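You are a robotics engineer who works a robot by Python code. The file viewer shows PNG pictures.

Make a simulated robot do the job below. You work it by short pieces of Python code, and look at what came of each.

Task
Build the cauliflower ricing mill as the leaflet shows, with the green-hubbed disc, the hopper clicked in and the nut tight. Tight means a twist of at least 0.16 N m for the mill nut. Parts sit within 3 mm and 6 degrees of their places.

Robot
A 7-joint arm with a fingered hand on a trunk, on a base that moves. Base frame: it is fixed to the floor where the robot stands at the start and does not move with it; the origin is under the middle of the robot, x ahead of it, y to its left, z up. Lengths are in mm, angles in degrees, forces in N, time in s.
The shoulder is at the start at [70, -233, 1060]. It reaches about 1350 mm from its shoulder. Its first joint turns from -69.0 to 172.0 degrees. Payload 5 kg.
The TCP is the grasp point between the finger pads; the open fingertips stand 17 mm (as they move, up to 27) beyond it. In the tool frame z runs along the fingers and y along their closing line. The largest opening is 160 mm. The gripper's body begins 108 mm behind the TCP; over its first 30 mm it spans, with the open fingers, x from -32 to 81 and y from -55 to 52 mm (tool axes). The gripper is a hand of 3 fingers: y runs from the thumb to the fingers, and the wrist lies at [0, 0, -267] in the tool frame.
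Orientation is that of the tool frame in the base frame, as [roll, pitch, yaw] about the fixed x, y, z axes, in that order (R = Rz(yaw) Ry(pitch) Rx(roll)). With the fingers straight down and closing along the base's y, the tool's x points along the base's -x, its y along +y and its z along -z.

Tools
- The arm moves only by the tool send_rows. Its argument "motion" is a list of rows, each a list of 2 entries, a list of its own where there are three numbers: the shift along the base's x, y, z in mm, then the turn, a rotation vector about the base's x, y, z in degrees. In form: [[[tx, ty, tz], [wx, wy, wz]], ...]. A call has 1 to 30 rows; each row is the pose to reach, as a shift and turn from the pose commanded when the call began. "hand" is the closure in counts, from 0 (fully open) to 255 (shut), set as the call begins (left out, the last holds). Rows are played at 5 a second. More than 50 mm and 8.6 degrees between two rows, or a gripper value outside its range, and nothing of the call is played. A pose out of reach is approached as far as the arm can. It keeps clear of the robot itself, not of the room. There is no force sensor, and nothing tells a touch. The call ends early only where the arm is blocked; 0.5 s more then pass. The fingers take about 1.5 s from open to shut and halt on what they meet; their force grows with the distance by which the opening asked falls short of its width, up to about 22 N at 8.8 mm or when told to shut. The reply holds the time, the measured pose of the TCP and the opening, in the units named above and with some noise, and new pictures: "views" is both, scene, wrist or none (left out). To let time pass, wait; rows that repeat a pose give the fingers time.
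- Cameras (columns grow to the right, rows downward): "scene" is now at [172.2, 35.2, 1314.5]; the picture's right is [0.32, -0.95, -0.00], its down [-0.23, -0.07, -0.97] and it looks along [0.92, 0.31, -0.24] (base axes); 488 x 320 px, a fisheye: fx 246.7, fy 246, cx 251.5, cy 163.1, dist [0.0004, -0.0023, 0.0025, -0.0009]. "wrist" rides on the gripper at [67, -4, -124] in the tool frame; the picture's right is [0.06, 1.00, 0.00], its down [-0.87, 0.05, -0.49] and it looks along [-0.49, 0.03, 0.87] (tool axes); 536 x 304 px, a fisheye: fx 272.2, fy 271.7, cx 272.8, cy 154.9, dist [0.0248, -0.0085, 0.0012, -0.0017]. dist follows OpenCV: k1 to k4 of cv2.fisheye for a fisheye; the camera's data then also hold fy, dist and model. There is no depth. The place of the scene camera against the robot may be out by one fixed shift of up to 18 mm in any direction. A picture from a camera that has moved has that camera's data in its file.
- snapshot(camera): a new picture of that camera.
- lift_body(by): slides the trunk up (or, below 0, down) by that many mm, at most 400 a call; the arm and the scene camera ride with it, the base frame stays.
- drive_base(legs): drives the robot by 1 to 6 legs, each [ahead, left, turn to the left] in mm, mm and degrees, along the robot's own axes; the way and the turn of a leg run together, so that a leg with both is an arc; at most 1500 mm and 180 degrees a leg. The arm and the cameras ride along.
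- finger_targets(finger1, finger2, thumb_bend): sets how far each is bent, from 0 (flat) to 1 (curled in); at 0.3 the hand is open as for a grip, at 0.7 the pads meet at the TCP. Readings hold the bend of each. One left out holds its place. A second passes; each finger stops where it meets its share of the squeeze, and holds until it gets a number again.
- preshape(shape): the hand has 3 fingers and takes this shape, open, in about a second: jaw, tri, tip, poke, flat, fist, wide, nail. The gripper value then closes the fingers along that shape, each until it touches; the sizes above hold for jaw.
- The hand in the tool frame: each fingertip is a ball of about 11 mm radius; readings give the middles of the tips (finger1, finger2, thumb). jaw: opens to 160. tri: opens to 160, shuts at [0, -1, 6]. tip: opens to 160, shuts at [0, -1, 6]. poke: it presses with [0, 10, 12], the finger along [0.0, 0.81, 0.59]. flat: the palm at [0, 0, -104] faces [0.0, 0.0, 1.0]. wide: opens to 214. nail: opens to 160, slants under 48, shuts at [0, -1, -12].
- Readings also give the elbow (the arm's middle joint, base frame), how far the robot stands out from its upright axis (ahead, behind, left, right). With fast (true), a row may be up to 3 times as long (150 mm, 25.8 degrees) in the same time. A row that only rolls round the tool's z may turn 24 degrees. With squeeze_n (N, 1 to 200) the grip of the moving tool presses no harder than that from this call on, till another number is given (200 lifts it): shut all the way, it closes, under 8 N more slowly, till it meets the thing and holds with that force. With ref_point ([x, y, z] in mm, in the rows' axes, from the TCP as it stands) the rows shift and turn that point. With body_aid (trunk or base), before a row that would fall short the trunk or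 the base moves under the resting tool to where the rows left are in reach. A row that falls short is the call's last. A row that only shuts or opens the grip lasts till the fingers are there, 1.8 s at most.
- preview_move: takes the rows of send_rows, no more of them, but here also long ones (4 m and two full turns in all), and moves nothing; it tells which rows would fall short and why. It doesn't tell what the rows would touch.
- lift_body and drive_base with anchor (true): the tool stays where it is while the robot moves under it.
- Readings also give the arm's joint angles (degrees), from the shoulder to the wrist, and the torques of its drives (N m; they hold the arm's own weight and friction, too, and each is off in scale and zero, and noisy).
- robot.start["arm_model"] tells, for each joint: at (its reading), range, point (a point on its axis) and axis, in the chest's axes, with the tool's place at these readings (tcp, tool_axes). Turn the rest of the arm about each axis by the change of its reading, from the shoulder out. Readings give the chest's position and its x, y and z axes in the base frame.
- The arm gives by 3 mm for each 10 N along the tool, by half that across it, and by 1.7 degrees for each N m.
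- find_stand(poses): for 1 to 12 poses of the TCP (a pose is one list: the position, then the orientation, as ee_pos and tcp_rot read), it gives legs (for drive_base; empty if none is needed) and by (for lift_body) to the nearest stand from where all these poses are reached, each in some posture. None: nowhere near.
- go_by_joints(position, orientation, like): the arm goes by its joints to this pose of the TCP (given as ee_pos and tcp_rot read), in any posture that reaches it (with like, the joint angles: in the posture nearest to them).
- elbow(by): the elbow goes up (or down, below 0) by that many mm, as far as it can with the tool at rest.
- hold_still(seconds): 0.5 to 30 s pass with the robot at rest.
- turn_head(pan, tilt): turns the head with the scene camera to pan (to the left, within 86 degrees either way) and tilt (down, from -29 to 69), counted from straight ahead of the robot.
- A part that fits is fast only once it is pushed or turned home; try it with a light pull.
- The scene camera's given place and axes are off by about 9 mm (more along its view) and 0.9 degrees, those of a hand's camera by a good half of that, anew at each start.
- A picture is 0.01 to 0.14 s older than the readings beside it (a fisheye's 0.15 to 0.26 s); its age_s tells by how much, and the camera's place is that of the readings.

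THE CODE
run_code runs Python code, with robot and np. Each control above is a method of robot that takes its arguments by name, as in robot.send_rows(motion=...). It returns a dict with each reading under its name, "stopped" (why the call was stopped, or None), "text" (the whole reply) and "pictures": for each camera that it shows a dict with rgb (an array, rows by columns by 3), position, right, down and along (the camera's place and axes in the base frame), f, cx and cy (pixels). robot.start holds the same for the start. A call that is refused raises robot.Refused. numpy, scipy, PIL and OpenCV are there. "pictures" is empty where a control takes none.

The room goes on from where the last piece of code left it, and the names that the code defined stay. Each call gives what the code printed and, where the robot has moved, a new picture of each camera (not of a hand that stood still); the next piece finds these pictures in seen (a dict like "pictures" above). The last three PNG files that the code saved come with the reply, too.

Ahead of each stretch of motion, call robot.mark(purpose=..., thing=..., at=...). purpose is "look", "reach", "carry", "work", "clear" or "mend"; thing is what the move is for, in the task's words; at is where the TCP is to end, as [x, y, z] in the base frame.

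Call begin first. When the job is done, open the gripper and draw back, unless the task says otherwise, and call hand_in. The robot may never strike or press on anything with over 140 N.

Request:
begin()

```text
The code runs in /workdir/runs/start0.
t: 0.0
ee_pos: [773.6, -208.5, 1197.3]
tcp_rot: [-179.9, -0.1, 180.0]
opening: 160.1
shape: jaw
bend: [0.3, 0.3, 0.3]
fingertips: [[14.9, 89.9, 7.0], [-14.5, 89.7, 7.7], [0.1, -92.4, 4.6]]
joint angles: [149.9, 18.8, -136.2, 82.4, -83.7, 56.3, 42.7]
joint torques: [39.31, -6.76, 9.65, -14.98, -0.04, -0.29, -0.12]
elbow: [362.7, -388.8, 1512.6]
trunk travel left (down, up): [-450.0, 490.0]
robot x, y, heading: [0.5, -4.2, -0.2]
stands out: [837.0, 280.0, 280.0, 494.0]
chest position: [5.0, -2.9, 1058.3]
chest axes: [[1.0, 0.0, -0.004], [0.0, 1.0, 0.003], [0.004, -0.003, 1.0]]
head pan, tilt: [18.5, 13.7]
at 0 s; pictures: scene, wrist
```

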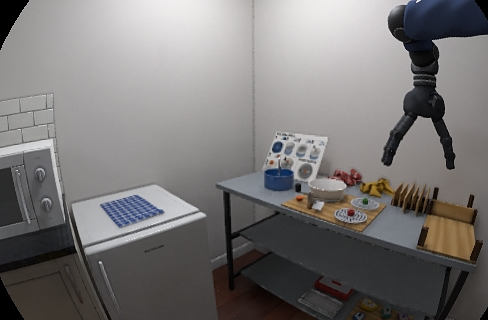

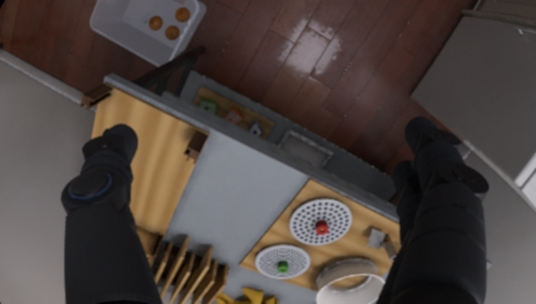

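```python
import cv2, json
from PIL import Image
S=robot.start
for k,v in S.items():
    if k!='pictures': print(k, v)
for n,p in S['pictures'].items():
    print(n,{k:v for k,v in p.items() if k!='rgb'})
def save(img,name,box=None,z=3):
    if box is not None:
        x0,y0,x1,y1=box; img=img[y0:y1,x0:x1]
    im=cv2.resize(img,None,fx=z,fy=z,interpolation=cv2.INTER_CUBIC)
    Image.fromarray(im).save(name)
save(S['pictures']['scene']['rgb'],'a.png',(200,110,488,300),5)
save(S['pictures']['wrist']['rgb'],'b.png',None,2.5)
```

```text
stopped None
text t: 0.0
ee_pos: [773.6, -208.5, 1197.3]
tcp_rot: [-179.9, -0.1, 180.0]
opening: 160.1
shape: jaw
bend: [0.3, 0.3, 0.3]
fingertips: [[14.9, 89.9, 7.0], [-14.5, 89.7, 7.7], [0.1, -92.4, 4.6]]
joint angles: [149.9, 18.8, -136.2, 82.4, -83.7, 56.3, 42.7]
joint torques: [39.31, -6.76, 9.65, -14.98, -0.04, -0.29, -0.12]
elbow: [362.7, -388.8, 1512.6]
trunk travel left (down, up): [-450.0, 490.0]
robot x, y, heading: [0.5, -4.2, -0.2]
stands out: [837.0, 280.0, 280.0, 494.0]
chest position: [5.0, -2.9, 1058.3]
chest axes: [[1.0, 0.0, -0.004], [0.0, 1.0, 0.003], [0.004, -0.003, 1.0]]
head pan, tilt: [18.5, 13.7]
t 0.0
ee_pos [773.6, -208.5, 1197.3]
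tcp_rot [-179.9, -0.1, 180.0]
opening 160.1
shape jaw
bend [0.3, 0.3, 0.3]
fingertips [[14.9, 89.9, 7.0], [-14.5, 89.7, 7.7], [0.1, -92.4, 4.6]]
joint angles [149.9, 18.8, -136.2, 82.4, -83.7, 56.3, 42.7]
joint torques [39.31, -6.76, 9.65, -14.98, -0.04, -0.29, -0.12]
elbow [362.7, -388.8, 1512.6]
trunk travel left (down, up) [-450.0, 490.0]
robot x, y, heading [0.5, -4.2, -0.2]
stands out [837.0, 280.0, 280.0, 494.0]
chest position [5.0, -2.9, 1058.3]
chest axes [[1.0, 0.0, -0.004], [0.0, 1.0, 0.003], [0.004, -0.003, 1.0]]
head pan, tilt [18.5, 13.7]
arm_model {'at': [149.9, 18.81, -136.2, 82.44, -83.73, 56.3, 42.71], 'range': [[-66.0, 170.0], [-23.0, 147.0], [-147.0, 147.0], [2.0, 144.0], [-84.0, 84.0], [-115.0, 115.0], [-172.0, 172.0]], 'point': [[65.7, -142.1, 1.2], [65.7, -230.0, 1.5], [145.1, -283.9, 140.0], [358.2, -385.0, 456.7], [708.4, -142.7, 463.5], [761.9, -200.6, 411.9], [762.3, -200.9, 356.9]], 'axis': [[0.0, -1.0, 0.003], [0.8672, -0.0015, -0.498], [0.4714, -0.3199, 0.8218], [-0.4843, 0.6849, 0.5444], [0.3704, -0.4032, 0.8368], [0.7349, 0.6781, 0.0015], [0.007, -0.0054, -1.0]], 'slides': [False, False, False, False, False, False, False], 'tcp': [763.8, -202.1, 145.2], 'tool_axes': [[-1.0, 0.0003, -0.007], [0.0003, 1.0, -0.0054], [0.007, -0.0054, -1.0]]}
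scene {'position': array([ 172.2,   35.2, 1314.5]), 'right': array([ 0.3178, -0.9482, -0.0042]), 'down': array([-0.2285, -0.0723, -0.9708]), 'along': array([ 0.9202,  0.3094, -0.2397]), 'f': 246.7, 'cx': 251.5, 'cy': 163.1, 'fy': 246.0, 'dist': array([ 0.0004, -0.0023,  0.0025, -0.0009]), 'model': 'fisheye', 'age_s': 0.223}
wrist {'position': array([ 707.7, -214.9, 1321.3]), 'right': array([-0.0611,  0.9982,  0.0011]), 'down': array([0.8701, 0.0527, 0.4901]), 'along': array([ 0.4891,  0.0308, -0.8717]), 'f': 272.2, 'cx': 272.8, 'cy': 154.9, 'fy': 271.7, 'dist': array([ 0.0248, -0.0085,  0.0012, -0.0017]), 'model': 'fisheye', 'age_s': 0.173}
at 0 s; pictures: a.png, b.png
```

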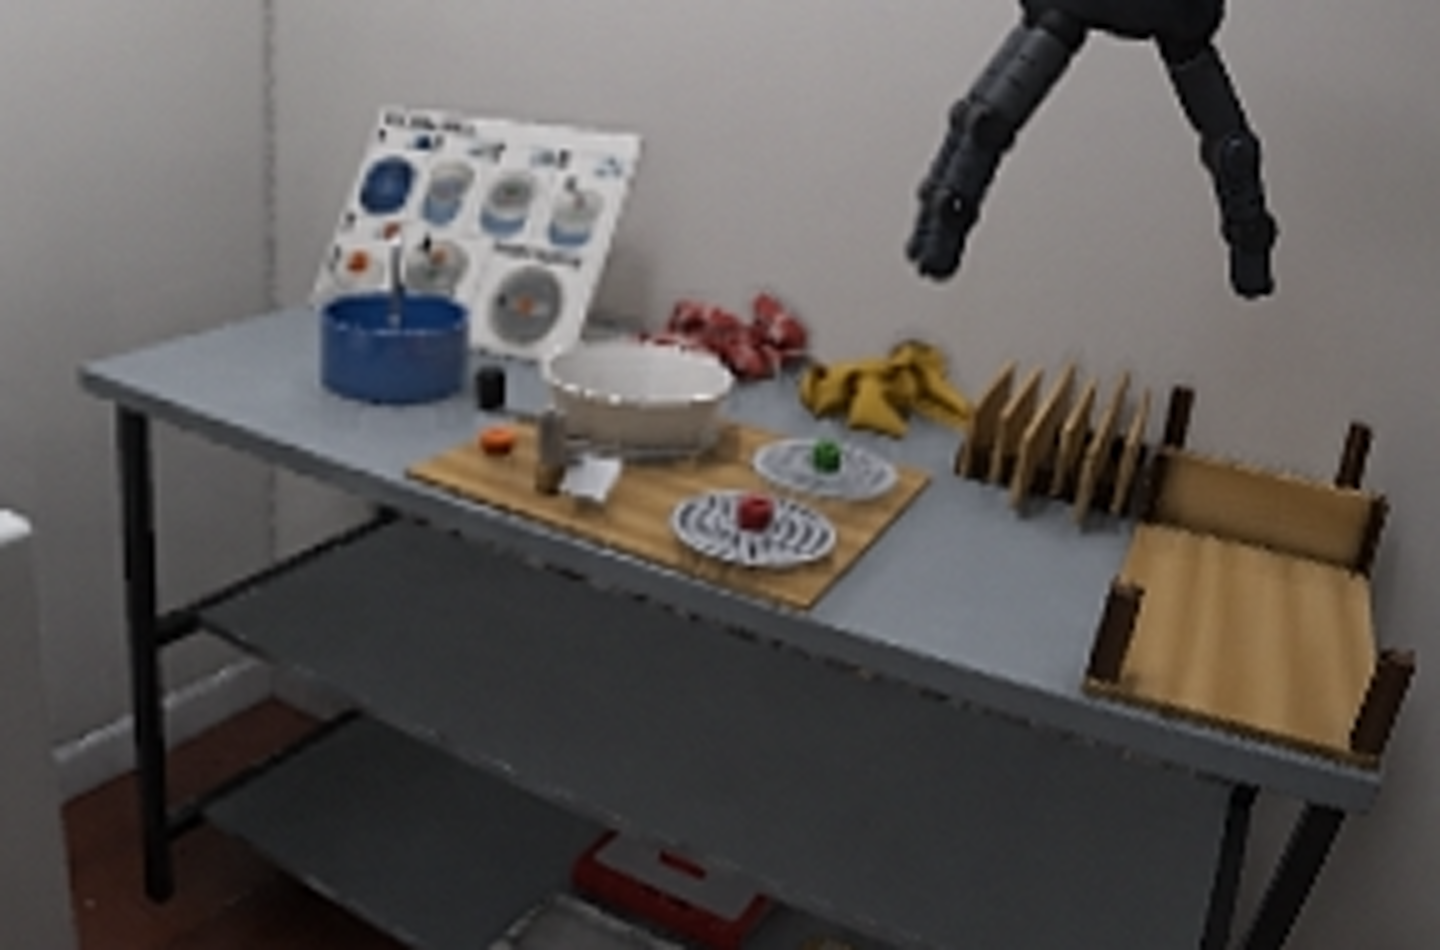

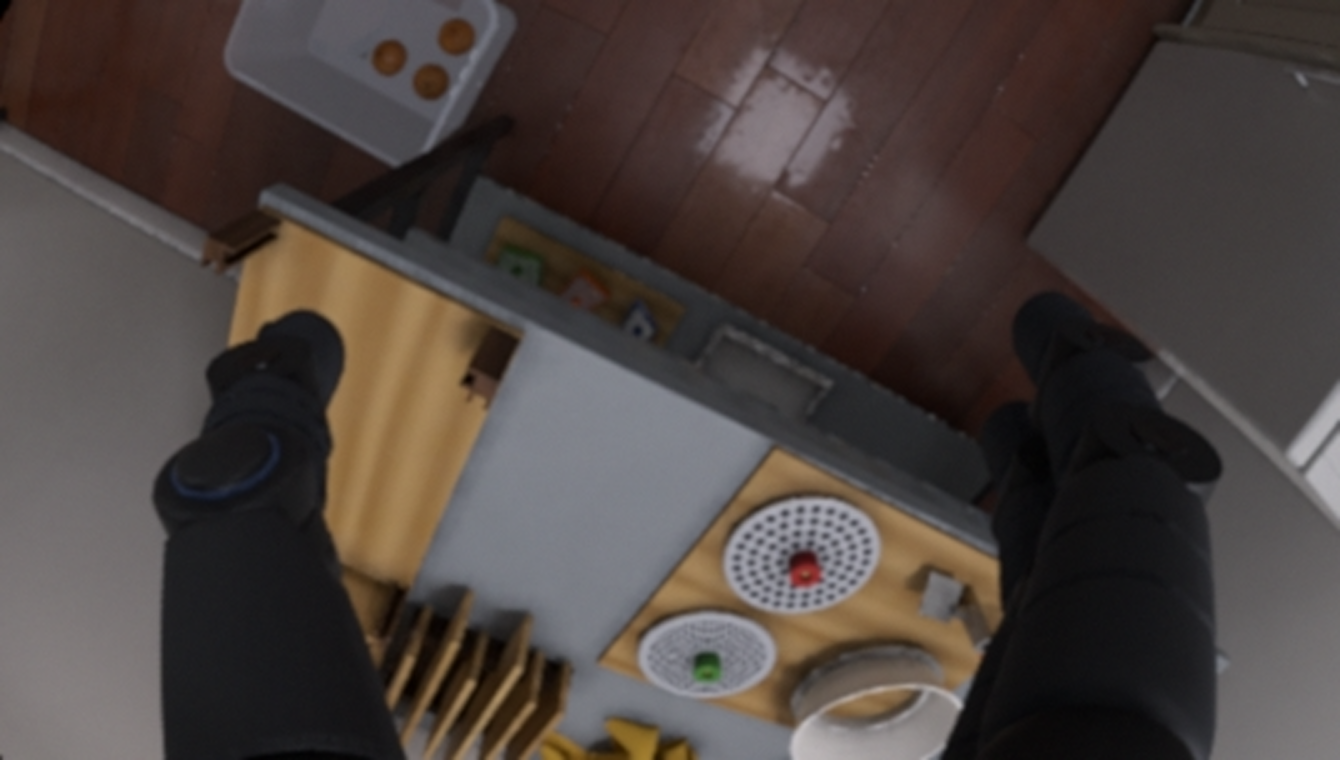

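```python
from scipy.spatial.transform import Rotation as Rot
from scipy.optimize import least_squares
np.set_printoptions(precision=2,suppress=True,linewidth=160)
def KD(p): return np.array([[p['f'],0,p['cx']],[0,p['fy'],p['cy']],[0,0,1.]]),np.array(p['dist'],float)
def camR(p): return np.array([p['right'],p['down'],p['along']]).T
def ray(p,u,v):
    x=(u-p['cx'])/p['f']; y=(v-p['cy'])/p['fy']; td=np.hypot(x,y); k=p['dist']; t=td
    for i in range(20): t=td/(1+k[0]*t**2+k[1]*t**4+k[2]*t**6+k[3]*t**8)
    s=np.sin(t)/max(td,1e-9)
    d=camR(p)@np.array([x*s,y*s,np.cos(t)]); return d/np.linalg.norm(d)
def proj(p,X):
    X=np.atleast_2d(np.array(X,float)); c=(X-p['position'])@camR(p)
    r=np.hypot(c[:,0],c[:,1]); t=np.arctan2(r,c[:,2]); k=p['dist']
    td=t*(1+k[0]*t**2+k[1]*t**4+k[2]*t**6+k[3]*t**8); s=td/np.maximum(r,1e-9)
    return np.stack([p['cx']+p['f']*c[:,0]*s,p['cy']+p['fy']*c[:,1]*s],1)
def onz(p,u,v,z):
    d=ray(p,u,v); return p['position']+d*(z-p['position'][2])/d[2]
def tri(obs):
    A=np.zeros((3,3));b=np.zeros(3)
    for p,u,v in obs:
        d=ray(p,u,v);M=np.eye(3)-np.outer(d,d);A+=M;b+=M@p['position']
    X=np.linalg.solve(A,b)
    return X,[np.round(proj(p,X)[0]-[u,v],1) for p,u,v in obs]
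s0=S['pictures']['scene'];w0=S['pictures']['wrist']
def A(x,y): return (s0,200+(x+.5)/5-.5,110+(y+.5)/5-.5)
def B(x,y): return (w0,(x+.5)/2.5-.5,(y+.5)/2.5-.5)
for n,a,b in [('red',(755,500),(806,573)),('green',(827,445),(707,670)),('boardFR',(808,603),(778,447)),('boardBR',(930,477),(600,660)),('tableFR',(1378,785),(262,203)),('wood',(1085,688),(522,335))]:
    print(n,tri([A(*a),B(*b)]))
```

```text
red (array([1130.96,  -75.78,  895.78]), [array([0.7, 0.8]), array([1.5, 1.3])])
green (array([1273.68, -152.82,  896.32]), [array([0.5, 0.5]), array([1. , 0.9])])
boardFR (array([1015.38, -115.43,  866.11]), [array([0.6, 0.5]), array([1.1, 0.8])])
boardBR (array([1310.29, -267.  ,  859.15]), [array([0.1, 0.1]), array([0.1, 0.1])])
tableFR (array([ 827.45, -544.83,  840.77]), [array([ 0.3, -0.1]), array([0.4, 0.1])])
wood (array([ 929.83, -322.31,  857.14]), [array([0.4, 0.1]), array([0.8, 0.4])])
at 0 s; pictures: none, as the robot has not moved
```

```python
for n,a,z in [('tableFL',(82,368),855),('tableFR',(1378,775),855),('boardFL',(408,470),862),('boardFR',(808,603),862),('boardBR',(930,477),862),('bowl front',(395,402),855),('bowl top',(395,312),935),('nut',(497,440),870),('black',(490,408),855),('hopper',(640,378),930),('paddle',(548,492),862),('leaflet BL',(312,310),855),('leaflet BR',(570,365),855)]:
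    print(n,onz(*A(*a),z))
print('fridge', tri([(s0,206,213),B(1290,462)]))
for z in [850,900]:
    print(z,[onz(s0,u,v,z) for u,v in [(206,213),(156,185),(83,247),(70,203)]])
print('fridge floor',onz(*B(1030,243),0),onz(*B(1158,38),0))
print('box',onz(*B(400,168),0),onz(*B(510,20),0), onz(*B(510,122),0))
print('table leg', onz(*A(158,897),0))
```

```text
tableFL [1403.52  670.35  855.  ]
tableFR [ 819.29 -532.28  855.  ]
boardFL [1207.98  239.43  862.  ]
boardFR [1026.47 -114.84  862.  ]
boardBR [1303.68 -264.9   862.  ]
bowl front [1403.35  295.18  855.  ]
bowl top [1476.91  313.71  935.  ]
nut [1285.38  167.58  870.  ]
black [1413.37  192.53  855.  ]
hopper [1333.05   34.84  930.  ]
paddle [1191.84  107.14  862.  ]
leaflet BL [1727.92  483.01  855.  ]
leaflet BR [1586.42  120.25  855.  ]
fridge (array([1034.18,  537.11,  844.87]), [array([0.2, 0.4]), array([0.4, 0.4])])
850 [array([1028.2,  534.3,  850. ]), array([1256.77, 1008.98,  850.  ]), array([564.71, 813.01, 850.  ]), array([ 799.06, 1286.42,  850.  ])]
900 [array([936.06, 480.57, 900.  ]), array([1140.02,  904.16,  900.  ]), array([522.46, 729.28, 900.  ]), array([ 731.58, 1151.74,  900.  ])]
fridge floor [1041.03  564.61    0.  ] [529.03 793.73   0.  ]
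box [ 970.51 -773.69    0.  ] [ 679.28 -538.9     0.  ] [ 879.32 -537.67    0.  ]
table leg [1447.74  628.1     0.  ]
at 0 s; pictures: none, as the robot has not moved
```

```python
poses=[[1470,310,960,180,0,154],[1273,-152,890,180,0,154],[1190,107,880,180,0,154],[1470,310,1150,180,0,154]]
try:
    r=robot.find_stand(poses=poses); print(r)
except Exception as e: print(e)
print([m for m in dir(robot) if not m.startswith('_')])
```

```text
{'stopped': None, 'text': 'legs: [[675.0, 225.0, 0.0]]\nby: 0.0', 'legs': [[675.0, 225.0, 0.0]], 'by': 0.0, 'pictures': {}}
['Refused', 'start']
at 0 s; pictures: scene, wrist
```

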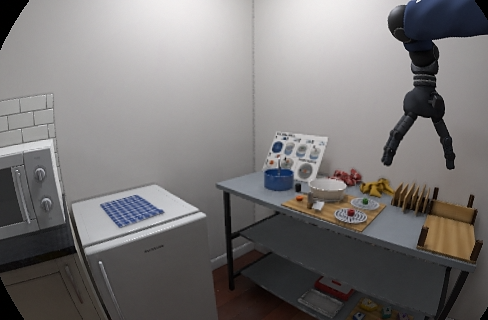

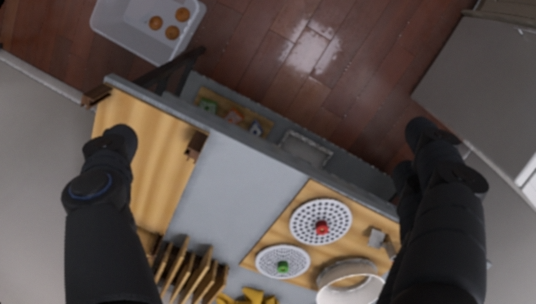

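```python
U=np.array([np.cos(np.radians(-26)),np.sin(np.radians(-26)),0]);V=np.array([-U[1],U[0],0]);Z=np.array([0,0,1.])
TB=np.array([U,V,Z]).T
def W(u,v,z): return U*u+V*v+Z*z
def T(X): return np.array(X)@TB
def show(r,keys=('t','ee_pos','tcp_rot','opening','joint angles','joint torques','elbow','stopped')):
    for k in keys:
        if k in r: print(k,r[k],end=' | ')
    if 'ee_pos' in r: print('T',T(r['ee_pos']))
robot.mark(purpose='reach',thing='the mill parts on the table',at=[1370,-250,1197])
r=robot.drive_base(legs=[[345,222,-26],[284,292,0]])
print(r['text']); s1=r['pictures']['scene']
r=robot.turn_head(pan=15,tilt=35)
print(r['text']); s2=r['pictures']['scene']
save(s2['rgb'],'a.png',None,3)
```

```text
t: 4.6
ee_pos: [1361.6, -262.7, 1195.2]
tcp_rot: [-179.9, -0.1, 153.2]
opening: 160.2
shape: jaw
bend: [0.3, 0.3, 0.3]
fingertips: [[14.8, 89.7, 6.6], [-15.1, 90.1, 6.2], [0.1, -92.4, 4.6]]
joint angles: [150.1, 19.0, -136.2, 82.7, -83.8, 56.3, 42.6]
joint torques: [41.38, -4.99, 9.47, -14.83, -0.27, -0.18, -0.11]
elbow: [910.2, -239.4, 1517.5]
trunk travel left (down, up): [-450.0, 490.0]
robot x, y, heading: [762.9, 275.7, -26.7]
stands out: [838.0, 280.0, 280.0, 493.0]
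chest position: [770.0, 268.2, 1060.2]
chest axes: [[0.893, -0.45, -0.0062], [0.4501, 0.893, 0.0011], [0.005, -0.0038, 1.0]]
head pan, tilt: [18.5, 13.7]
t: 5.8
ee_pos: [1359.8, -261.5, 1196.4]
tcp_rot: [180.0, 0.0, 153.2]
opening: 160.2
shape: jaw
bend: [0.3, 0.3, 0.3]
fingertips: [[14.8, 89.7, 6.6], [-15.1, 90.1, 6.2], [0.1, -92.4, 4.6]]
joint angles: [149.9, 18.8, -136.2, 82.4, -83.8, 56.4, 42.7]
joint torques: [39.67, -5.99, 9.35, -14.91, -0.04, -0.3, -0.06]
elbow: [916.3, -237.3, 1513.5]
trunk travel left (down, up): [-450.0, 490.0]
robot x, y, heading: [762.5, 274.1, -26.8]
stands out: [837.0, 280.0, 280.0, 494.0]
chest position: [766.2, 267.7, 1060.8]
chest axes: [[0.893, -0.4501, -0.0041], [0.4501, 0.893, 0.003], [0.0023, -0.0045, 1.0]]
head pan, tilt: [15.0, 35.0]
at 6 s; pictures: scene, wrist, a.png
```

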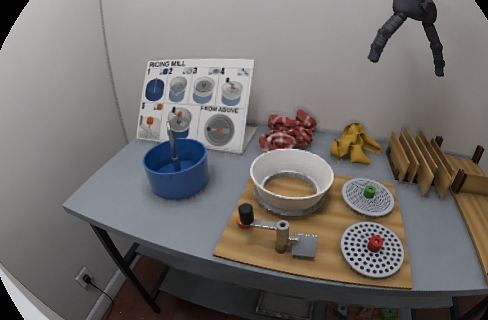

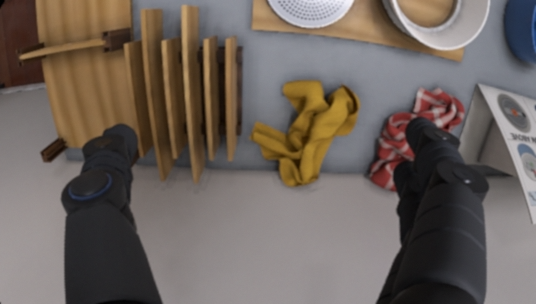

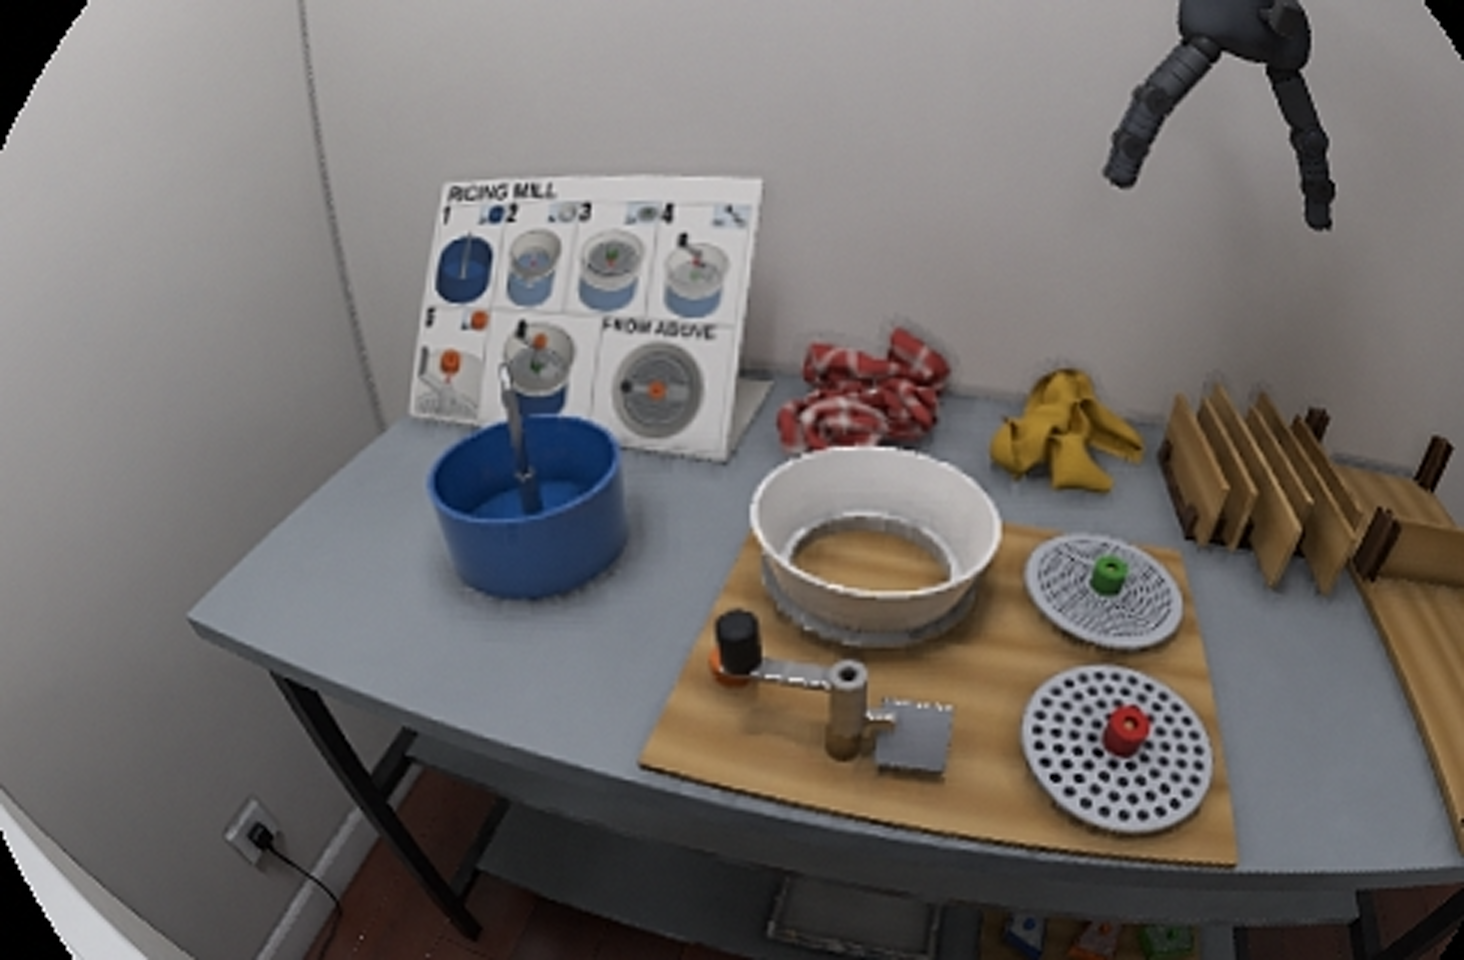

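```python
def snap(cam,n=6):
    ps=[robot.snapshot(camera=cam)['pictures'][cam] for i in range(n)]
    p=dict(ps[-1]); p['rgb']=np.clip(np.mean([q['rgb'].astype(float) for q in ps],0)+.5,0,255).astype(np.uint8)
    for k in ['position','right','down','along']: p[k]=np.mean([q[k] for q in ps],0)
    R=camR(p); u_,_,vt=np.linalg.svd(R); R=u_@vt; p['right'],p['down'],p['along']=R.T
    p['sd']=np.std([q['position'] for q in ps],0)
    return p
s2=snap('scene',10); w2=snap('wrist',6)
print({k:v for k,v in s2.items() if k!='rgb'})
save(s2['rgb'],'a.png',(130,52,265,160),10)
save(s2['rgb'],'b.png',(210,140,420,295),7)
save(s2['rgb'],'c.png',(130,105,230,205),10)
```

```text
{'position': array([ 922.5,  221.8, 1270. ]), 'right': array([-0.2 , -0.98, -0.  ]), 'down': array([-0.56,  0.12, -0.82]), 'along': array([ 0.8 , -0.16, -0.58]), 'f': 246.7, 'cx': 251.5, 'cy': 163.1, 'fy': 246.0, 'dist': array([ 0., -0.,  0., -0.]), 'model': 'fisheye', 'age_s': 0.215, 'sd': array([0., 0., 0.])}
at 6 s; pictures: a.png, b.png, c.png
```

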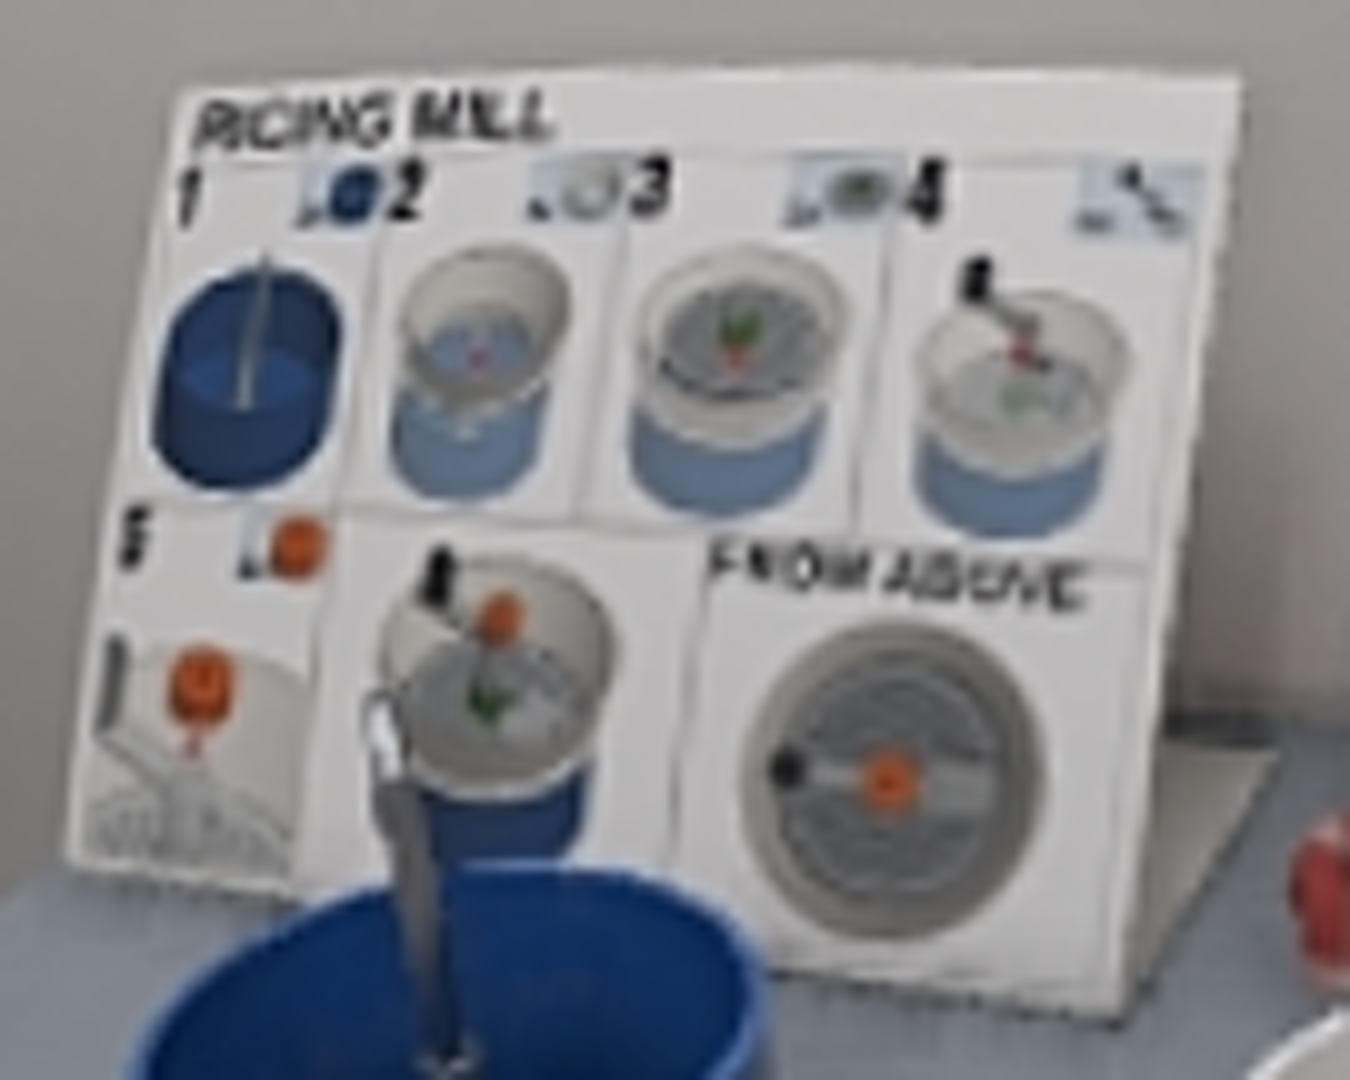

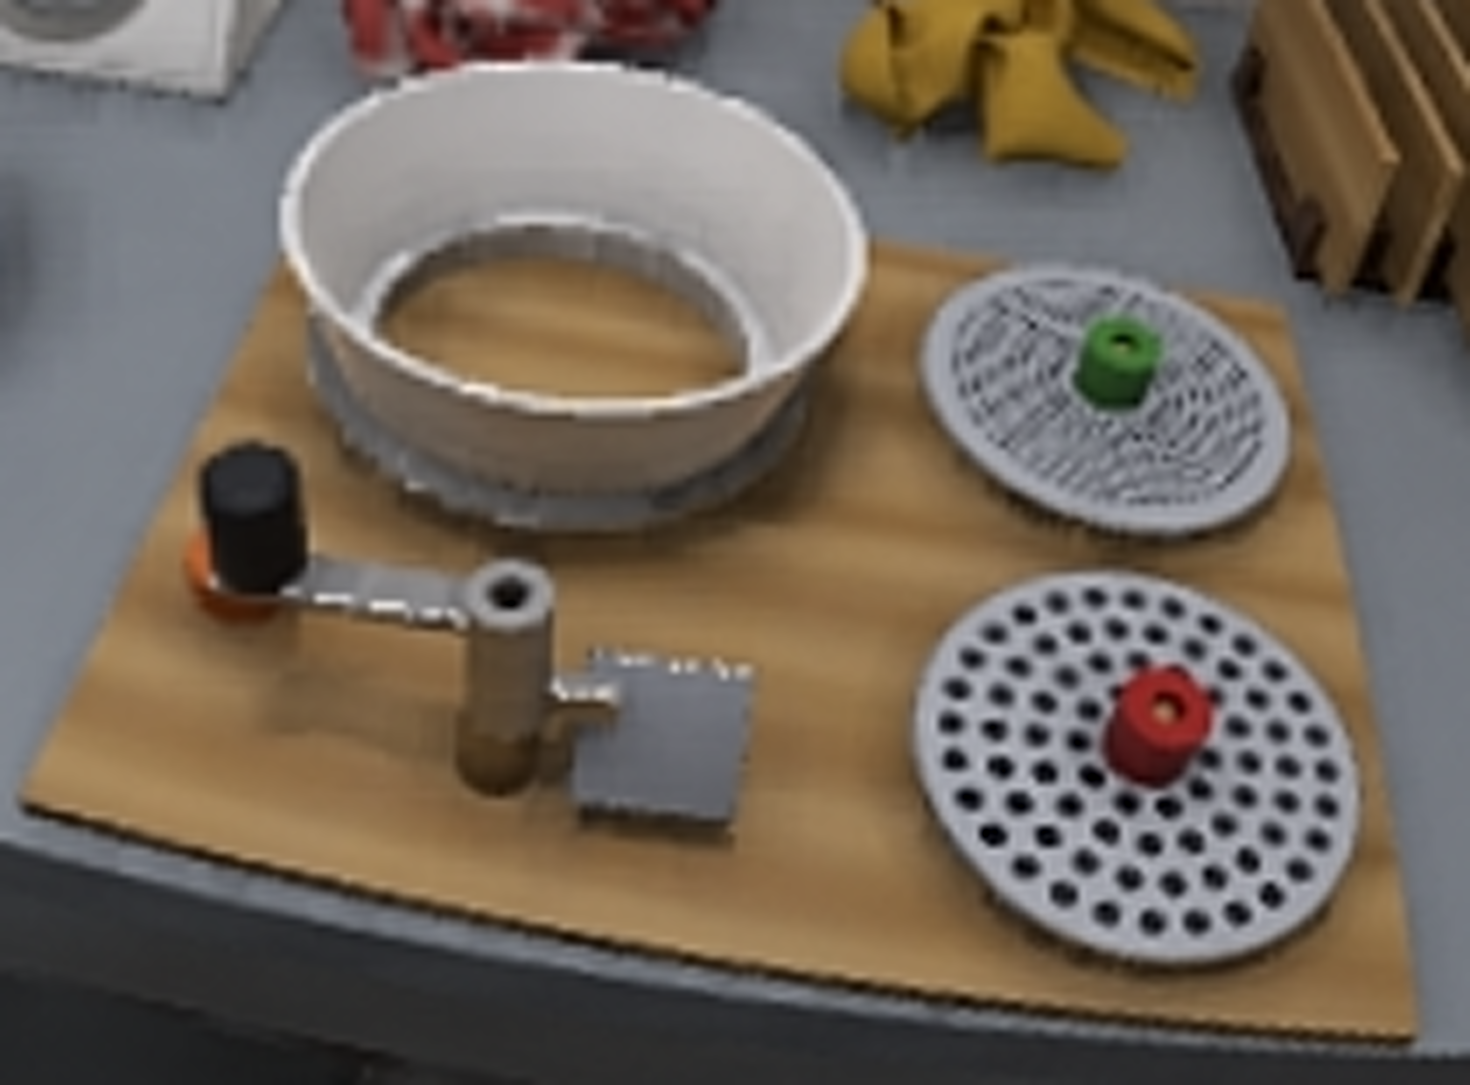

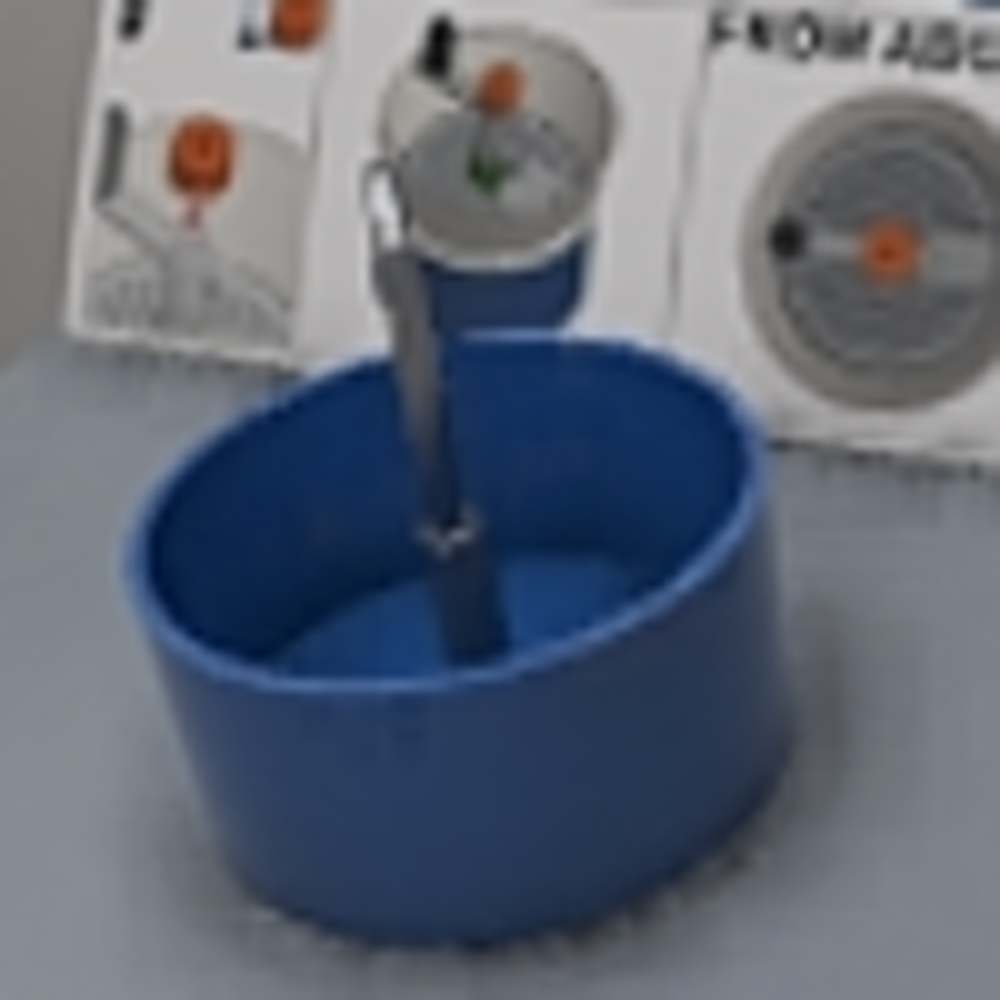

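```python
save(s1['rgb'],'a.png',None,3)
save(w2['rgb'],'b.png',(236,0,536,170),5)
print(T(s1['position']),T(s2['position']),T(w2['position']))
```

```text
[ 743.12  616.34 1314.1 ] [ 731.91  603.75 1270.  ] [1273.35  356.59 1320.4 ]
at 6 s; pictures: a.png, b.png
```

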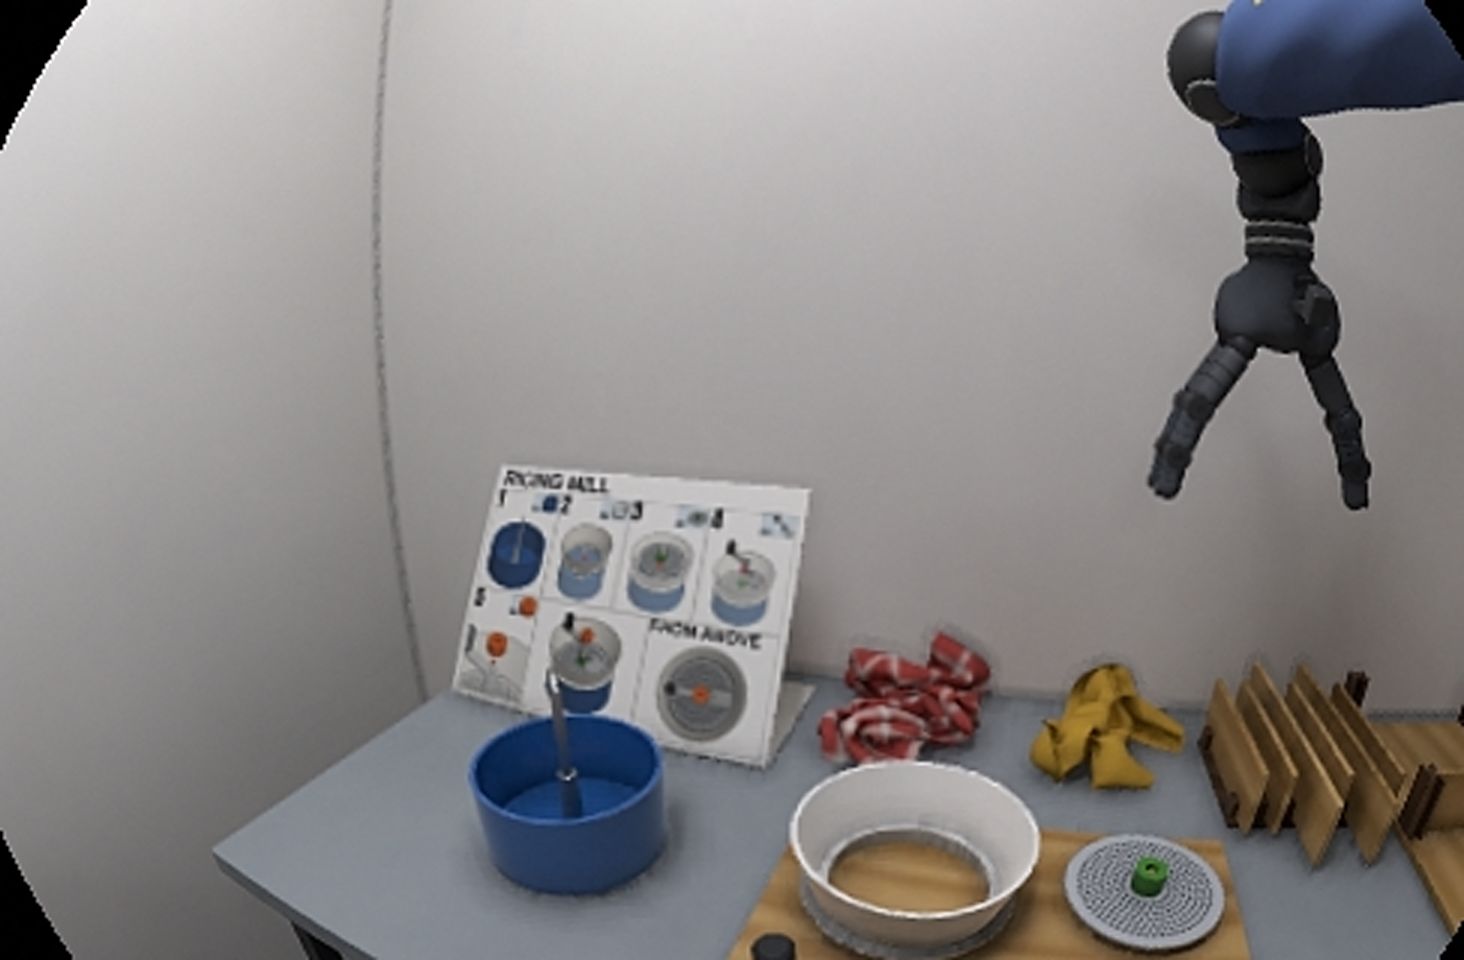

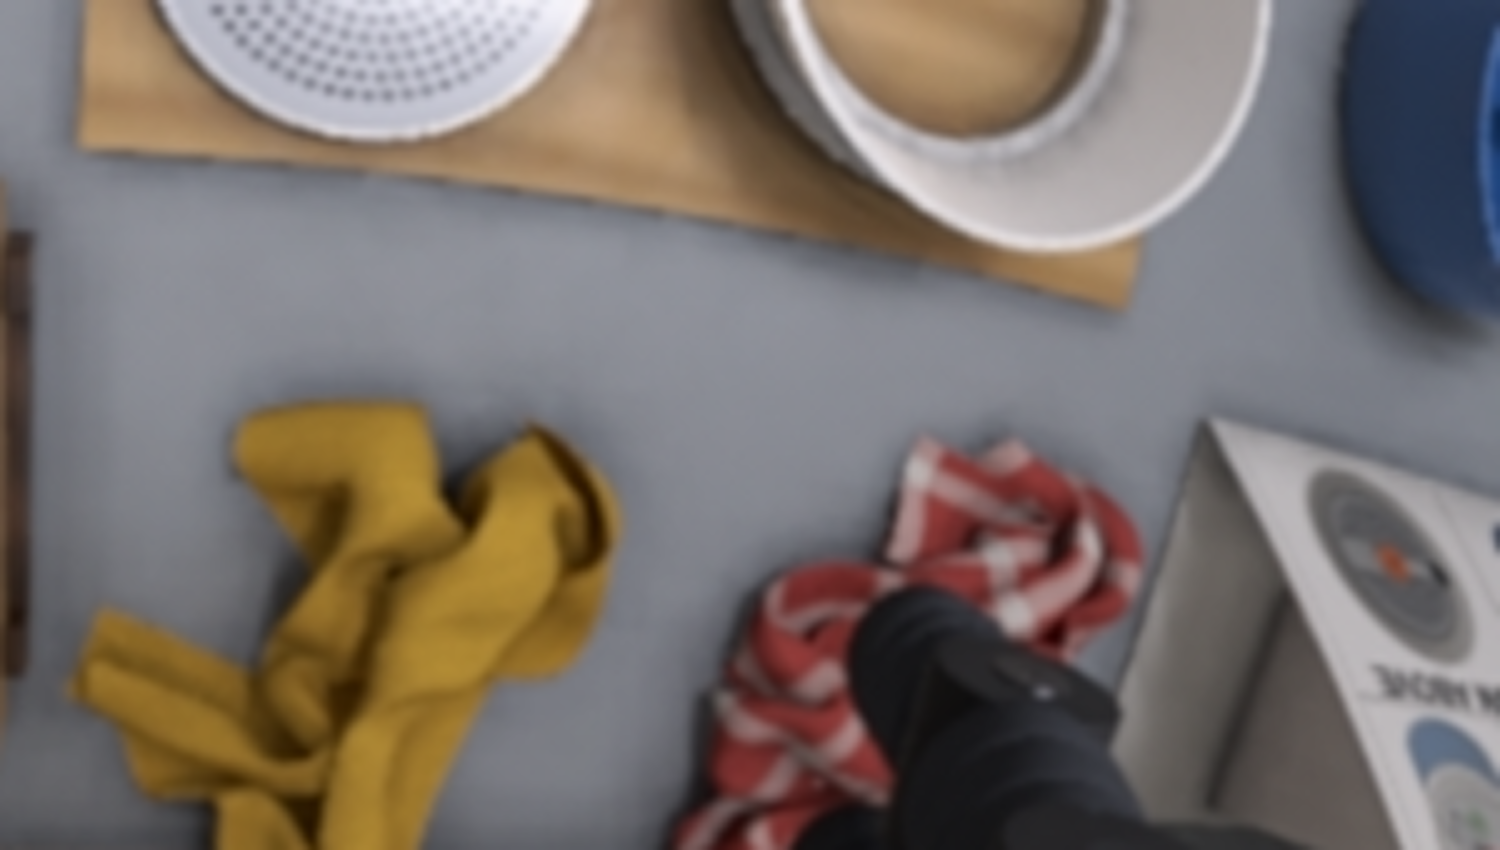

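```python
def crop(p,box,z):
    return lambda x,y:(p,box[0]+(x+.5)/z-.5,box[1]+(y+.5)/z-.5)
S2b=crop(s2,(210,140),7);S2c=crop(s2,(130,105),10);S2a=crop(s2,(130,52),10);W2=crop(w2,(236,0),5);S1=crop(s1,(0,0),3);S2=crop(s2,(0,0),3)
tracks={
'boardBR':[A(930,477),B(600,660),S2b(1282,308),W2(79,147),S1(1226,842)],
'boardFR':[A(808,603),B(778,447),S2b(1416,1036)],
'boardFL':[A(408,470),S2b(22,800)],
'leafBR':[W2(1207,420),S2a(1125,1015),S1(768,765)],
'leafTR':[A(642,135),S2a(1243,76),S1(811,489)],
'leafTL':[A(383,108),S2a(177,90),S1(502,464)],
'tableFL':[A(82,368),S2(189,619),S1(213,851)],
'red':[A(756,499),B(806,575),S2b(1167,705)],
'green':[A(828,446),B(707,673),S2b(1122,343),S1(1151,868)],
'spindle':[A(396,240),S2c(378,172),S1(551,672)],
'knob':[A(490,372),S2b(250,470),S1(773,945)],
'crank':[A(552,415),S2b(508,592)],
}
for n,o in tracks.items():
    X,e=tri(o); print(n,T(X),e)
def circ(c,r,n=90,R=None):
    a=np.linspace(0,2*np.pi,n,endpoint=False); P=np.stack([np.cos(a),np.sin(a),0*a],1)*r
    if R is not None: P=P@R.T
    return P+np.array(c)
def fitcirc(obs,x0,fixz=None):
    def f(x):
        z=x[2] if fixz is None else fixz
        res=[]
        for p,u,v in obs:
            q=proj(p,circ([x[0],x[1],z],x[3],720)); d=q-[u,v]; i=np.argmin((d**2).sum(1)); t=q[(i+1)%720]-q[i-1]; t/=np.linalg.norm(t)
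            res.append(d[i,0]*t[1]-d[i,1]*t[0])
        return res+[1e-4*(x[2]-x0[2])]
    s=least_squares(f,x0); x=s.x.copy()
    if fixz is not None: x[2]=fixz
    return x,np.round(s.fun,1)
o=[S2b(*q) for q in [(287,215),(330,135),(430,80),(560,62),(700,88),(810,155),(860,245),(825,330),(740,388),(620,410),(480,390),(370,335),(310,270)]]+[W2(*q) for q in [(790,10),(830,100),(920,205),(1050,247),(1160,212),(1240,110),(1267,10)]]
x,e=fitcirc(o,[*W(1183,614,930),100]); print('hopper rim',T(x[:3]),x[3],e)
o=[S2c(*q) for q in [(133,565),(180,475),(300,390),(480,335),(620,342),(720,385),(765,455),(735,545),(620,630),(460,680),(300,684),(180,645)]]+[A(*q) for q in [(322,313),(350,299),(395,295),(440,299),(467,314),(440,330),(395,335),(350,329)]]
x,e=fitcirc(o,[*W(1186,921,930),90]); print('bowl rim',T(x[:3]),x[3],e)
```

```text
boardBR [1296.54  331.51  859.7 ] [array([ 0.7, -0. ]), array([-1.2,  0.2]), array([-0.2, -0.7]), array([ 4.9, -0.4]), array([0.8, 1.3])]
boardFR [963.23 342.63 863.82] [array([0.2, 0.9]), array([1.5, 0.4]), array([ 0.9, -1.4])]
boardFL [974.61 742.95 864.25] [array([-0.5,  0.1]), array([ 1.1, -0.5])]
leafBR [1345.09  792.57  858.75] [array([2.7, 2. ]), array([-0.3, -0.8]), array([1.5, 2.7])]
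leafTR [1511.27  797.05 1117.62] [array([-0.1,  0.4]), array([-0.6, -1.2]), array([0.7, 0.4])]
leafTL [1567.24 1256.76 1106.72] [array([-0.2,  0.3]), array([ 0.3, -1. ]), array([-0. ,  0.4])]
tableFL [ 976.27 1233.85  850.36] [array([-0.4, -0.2]), array([ 0. , -2.3]), array([0.7, 2.5])]
red [1050.6   428.56  895.3 ] [array([0.4, 0.9]), array([1.5, 0.7]), array([ 0.6, -1.1])]
green [1223.49  426.18  889.91] [array([-0.1,  0.6]), array([0.3, 0.6]), array([-1.2, -1.7]), array([1.7, 1.1])]
spindle [1225.44  959.32 1006.89] [array([-0.1,  0.1]), array([-0.4, -0.8]), array([0.7, 0.6])]
knob [1036.19  697.24  954.37] [array([-0.1,  0.2]), array([-1.6, -2.5]), array([1.7, 2.1])]
crank [1023.51  622.    934.79] [array([-0.3,  0.2]), array([ 0.6, -0.5])]
hopper rim [1196.57  621.71  925.23] 93.97790136453513 [ 3.   2.   1.5  1.4  1.1  0.3 -0.6 -2.  -1.3 -0.8 -0.3  0.1  1.1  2.4  1.   0.1 -2.  -2.6 -2.  -0.3 -0. ]
bowl rim [1179.99  923.49  937.06] 82.86389077734933 [ 0.6 -0.3 -0.3  0.3  0.1 -0.1  0.1  0.2 -0.  -0.3 -0.3  0.3 -0.5 -0.4 -0.2  0.  -0.1 -0.3  0.1 -0.2  0. ]
at 6 s; pictures: none, as the robot has not moved
```

```python
save(s1['rgb'],'a.png',(370,60,480,180),9)
# rectify leaflet from s1 and s2
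def rect(p,corners,w=1400,h=950):
    rays=np.array([ray(p,u,v) for _,u,v in corners]); R=camR(p); c=rays@R; n=c[:,:2]/c[:,2:]
    H=cv2.getPerspectiveTransform(np.float32([[0,0],[w,0],[w,h],[0,h]]),np.float32(n))
    g=np.stack(np.meshgrid(np.arange(w),np.arange(h)),-1).reshape(-1,2).astype(np.float32)
    m=cv2.perspectiveTransform(g[None],H)[0]; X=np.c_[m,np.ones(len(m))]@R.T*100+p['position']
    q=proj(p,X).reshape(h,w,2).astype(np.float32)
    return cv2.remap(p['rgb'],q[...,0],q[...,1],cv2.INTER_LANCZOS4)
ra=rect(s2,[S2a(177,90),S2a(1243,76),S2a(1125,1015),S2a(68,862)])
rb=rect(s1,[S1(502,464),S1(811,489),S1(768,765),S1(452,691)])
wm=np.eye(3,dtype=np.float32)
cc,wm=cv2.findTransformECC(cv2.cvtColor(ra,cv2.COLOR_RGB2GRAY),cv2.cvtColor(rb,cv2.COLOR_RGB2GRAY),wm,cv2.MOTION_HOMOGRAPHY,(3,100,1e-5),None,15)
rb=cv2.warpPerspective(rb,wm,(1400,950),flags=cv2.INTER_LINEAR+cv2.WARP_INVERSE_MAP)
Image.fromarray(((ra.astype(float)+rb)/2).astype(np.uint8)).save('b.png')
```

```text
at 6 s; pictures: a.png, b.png
```

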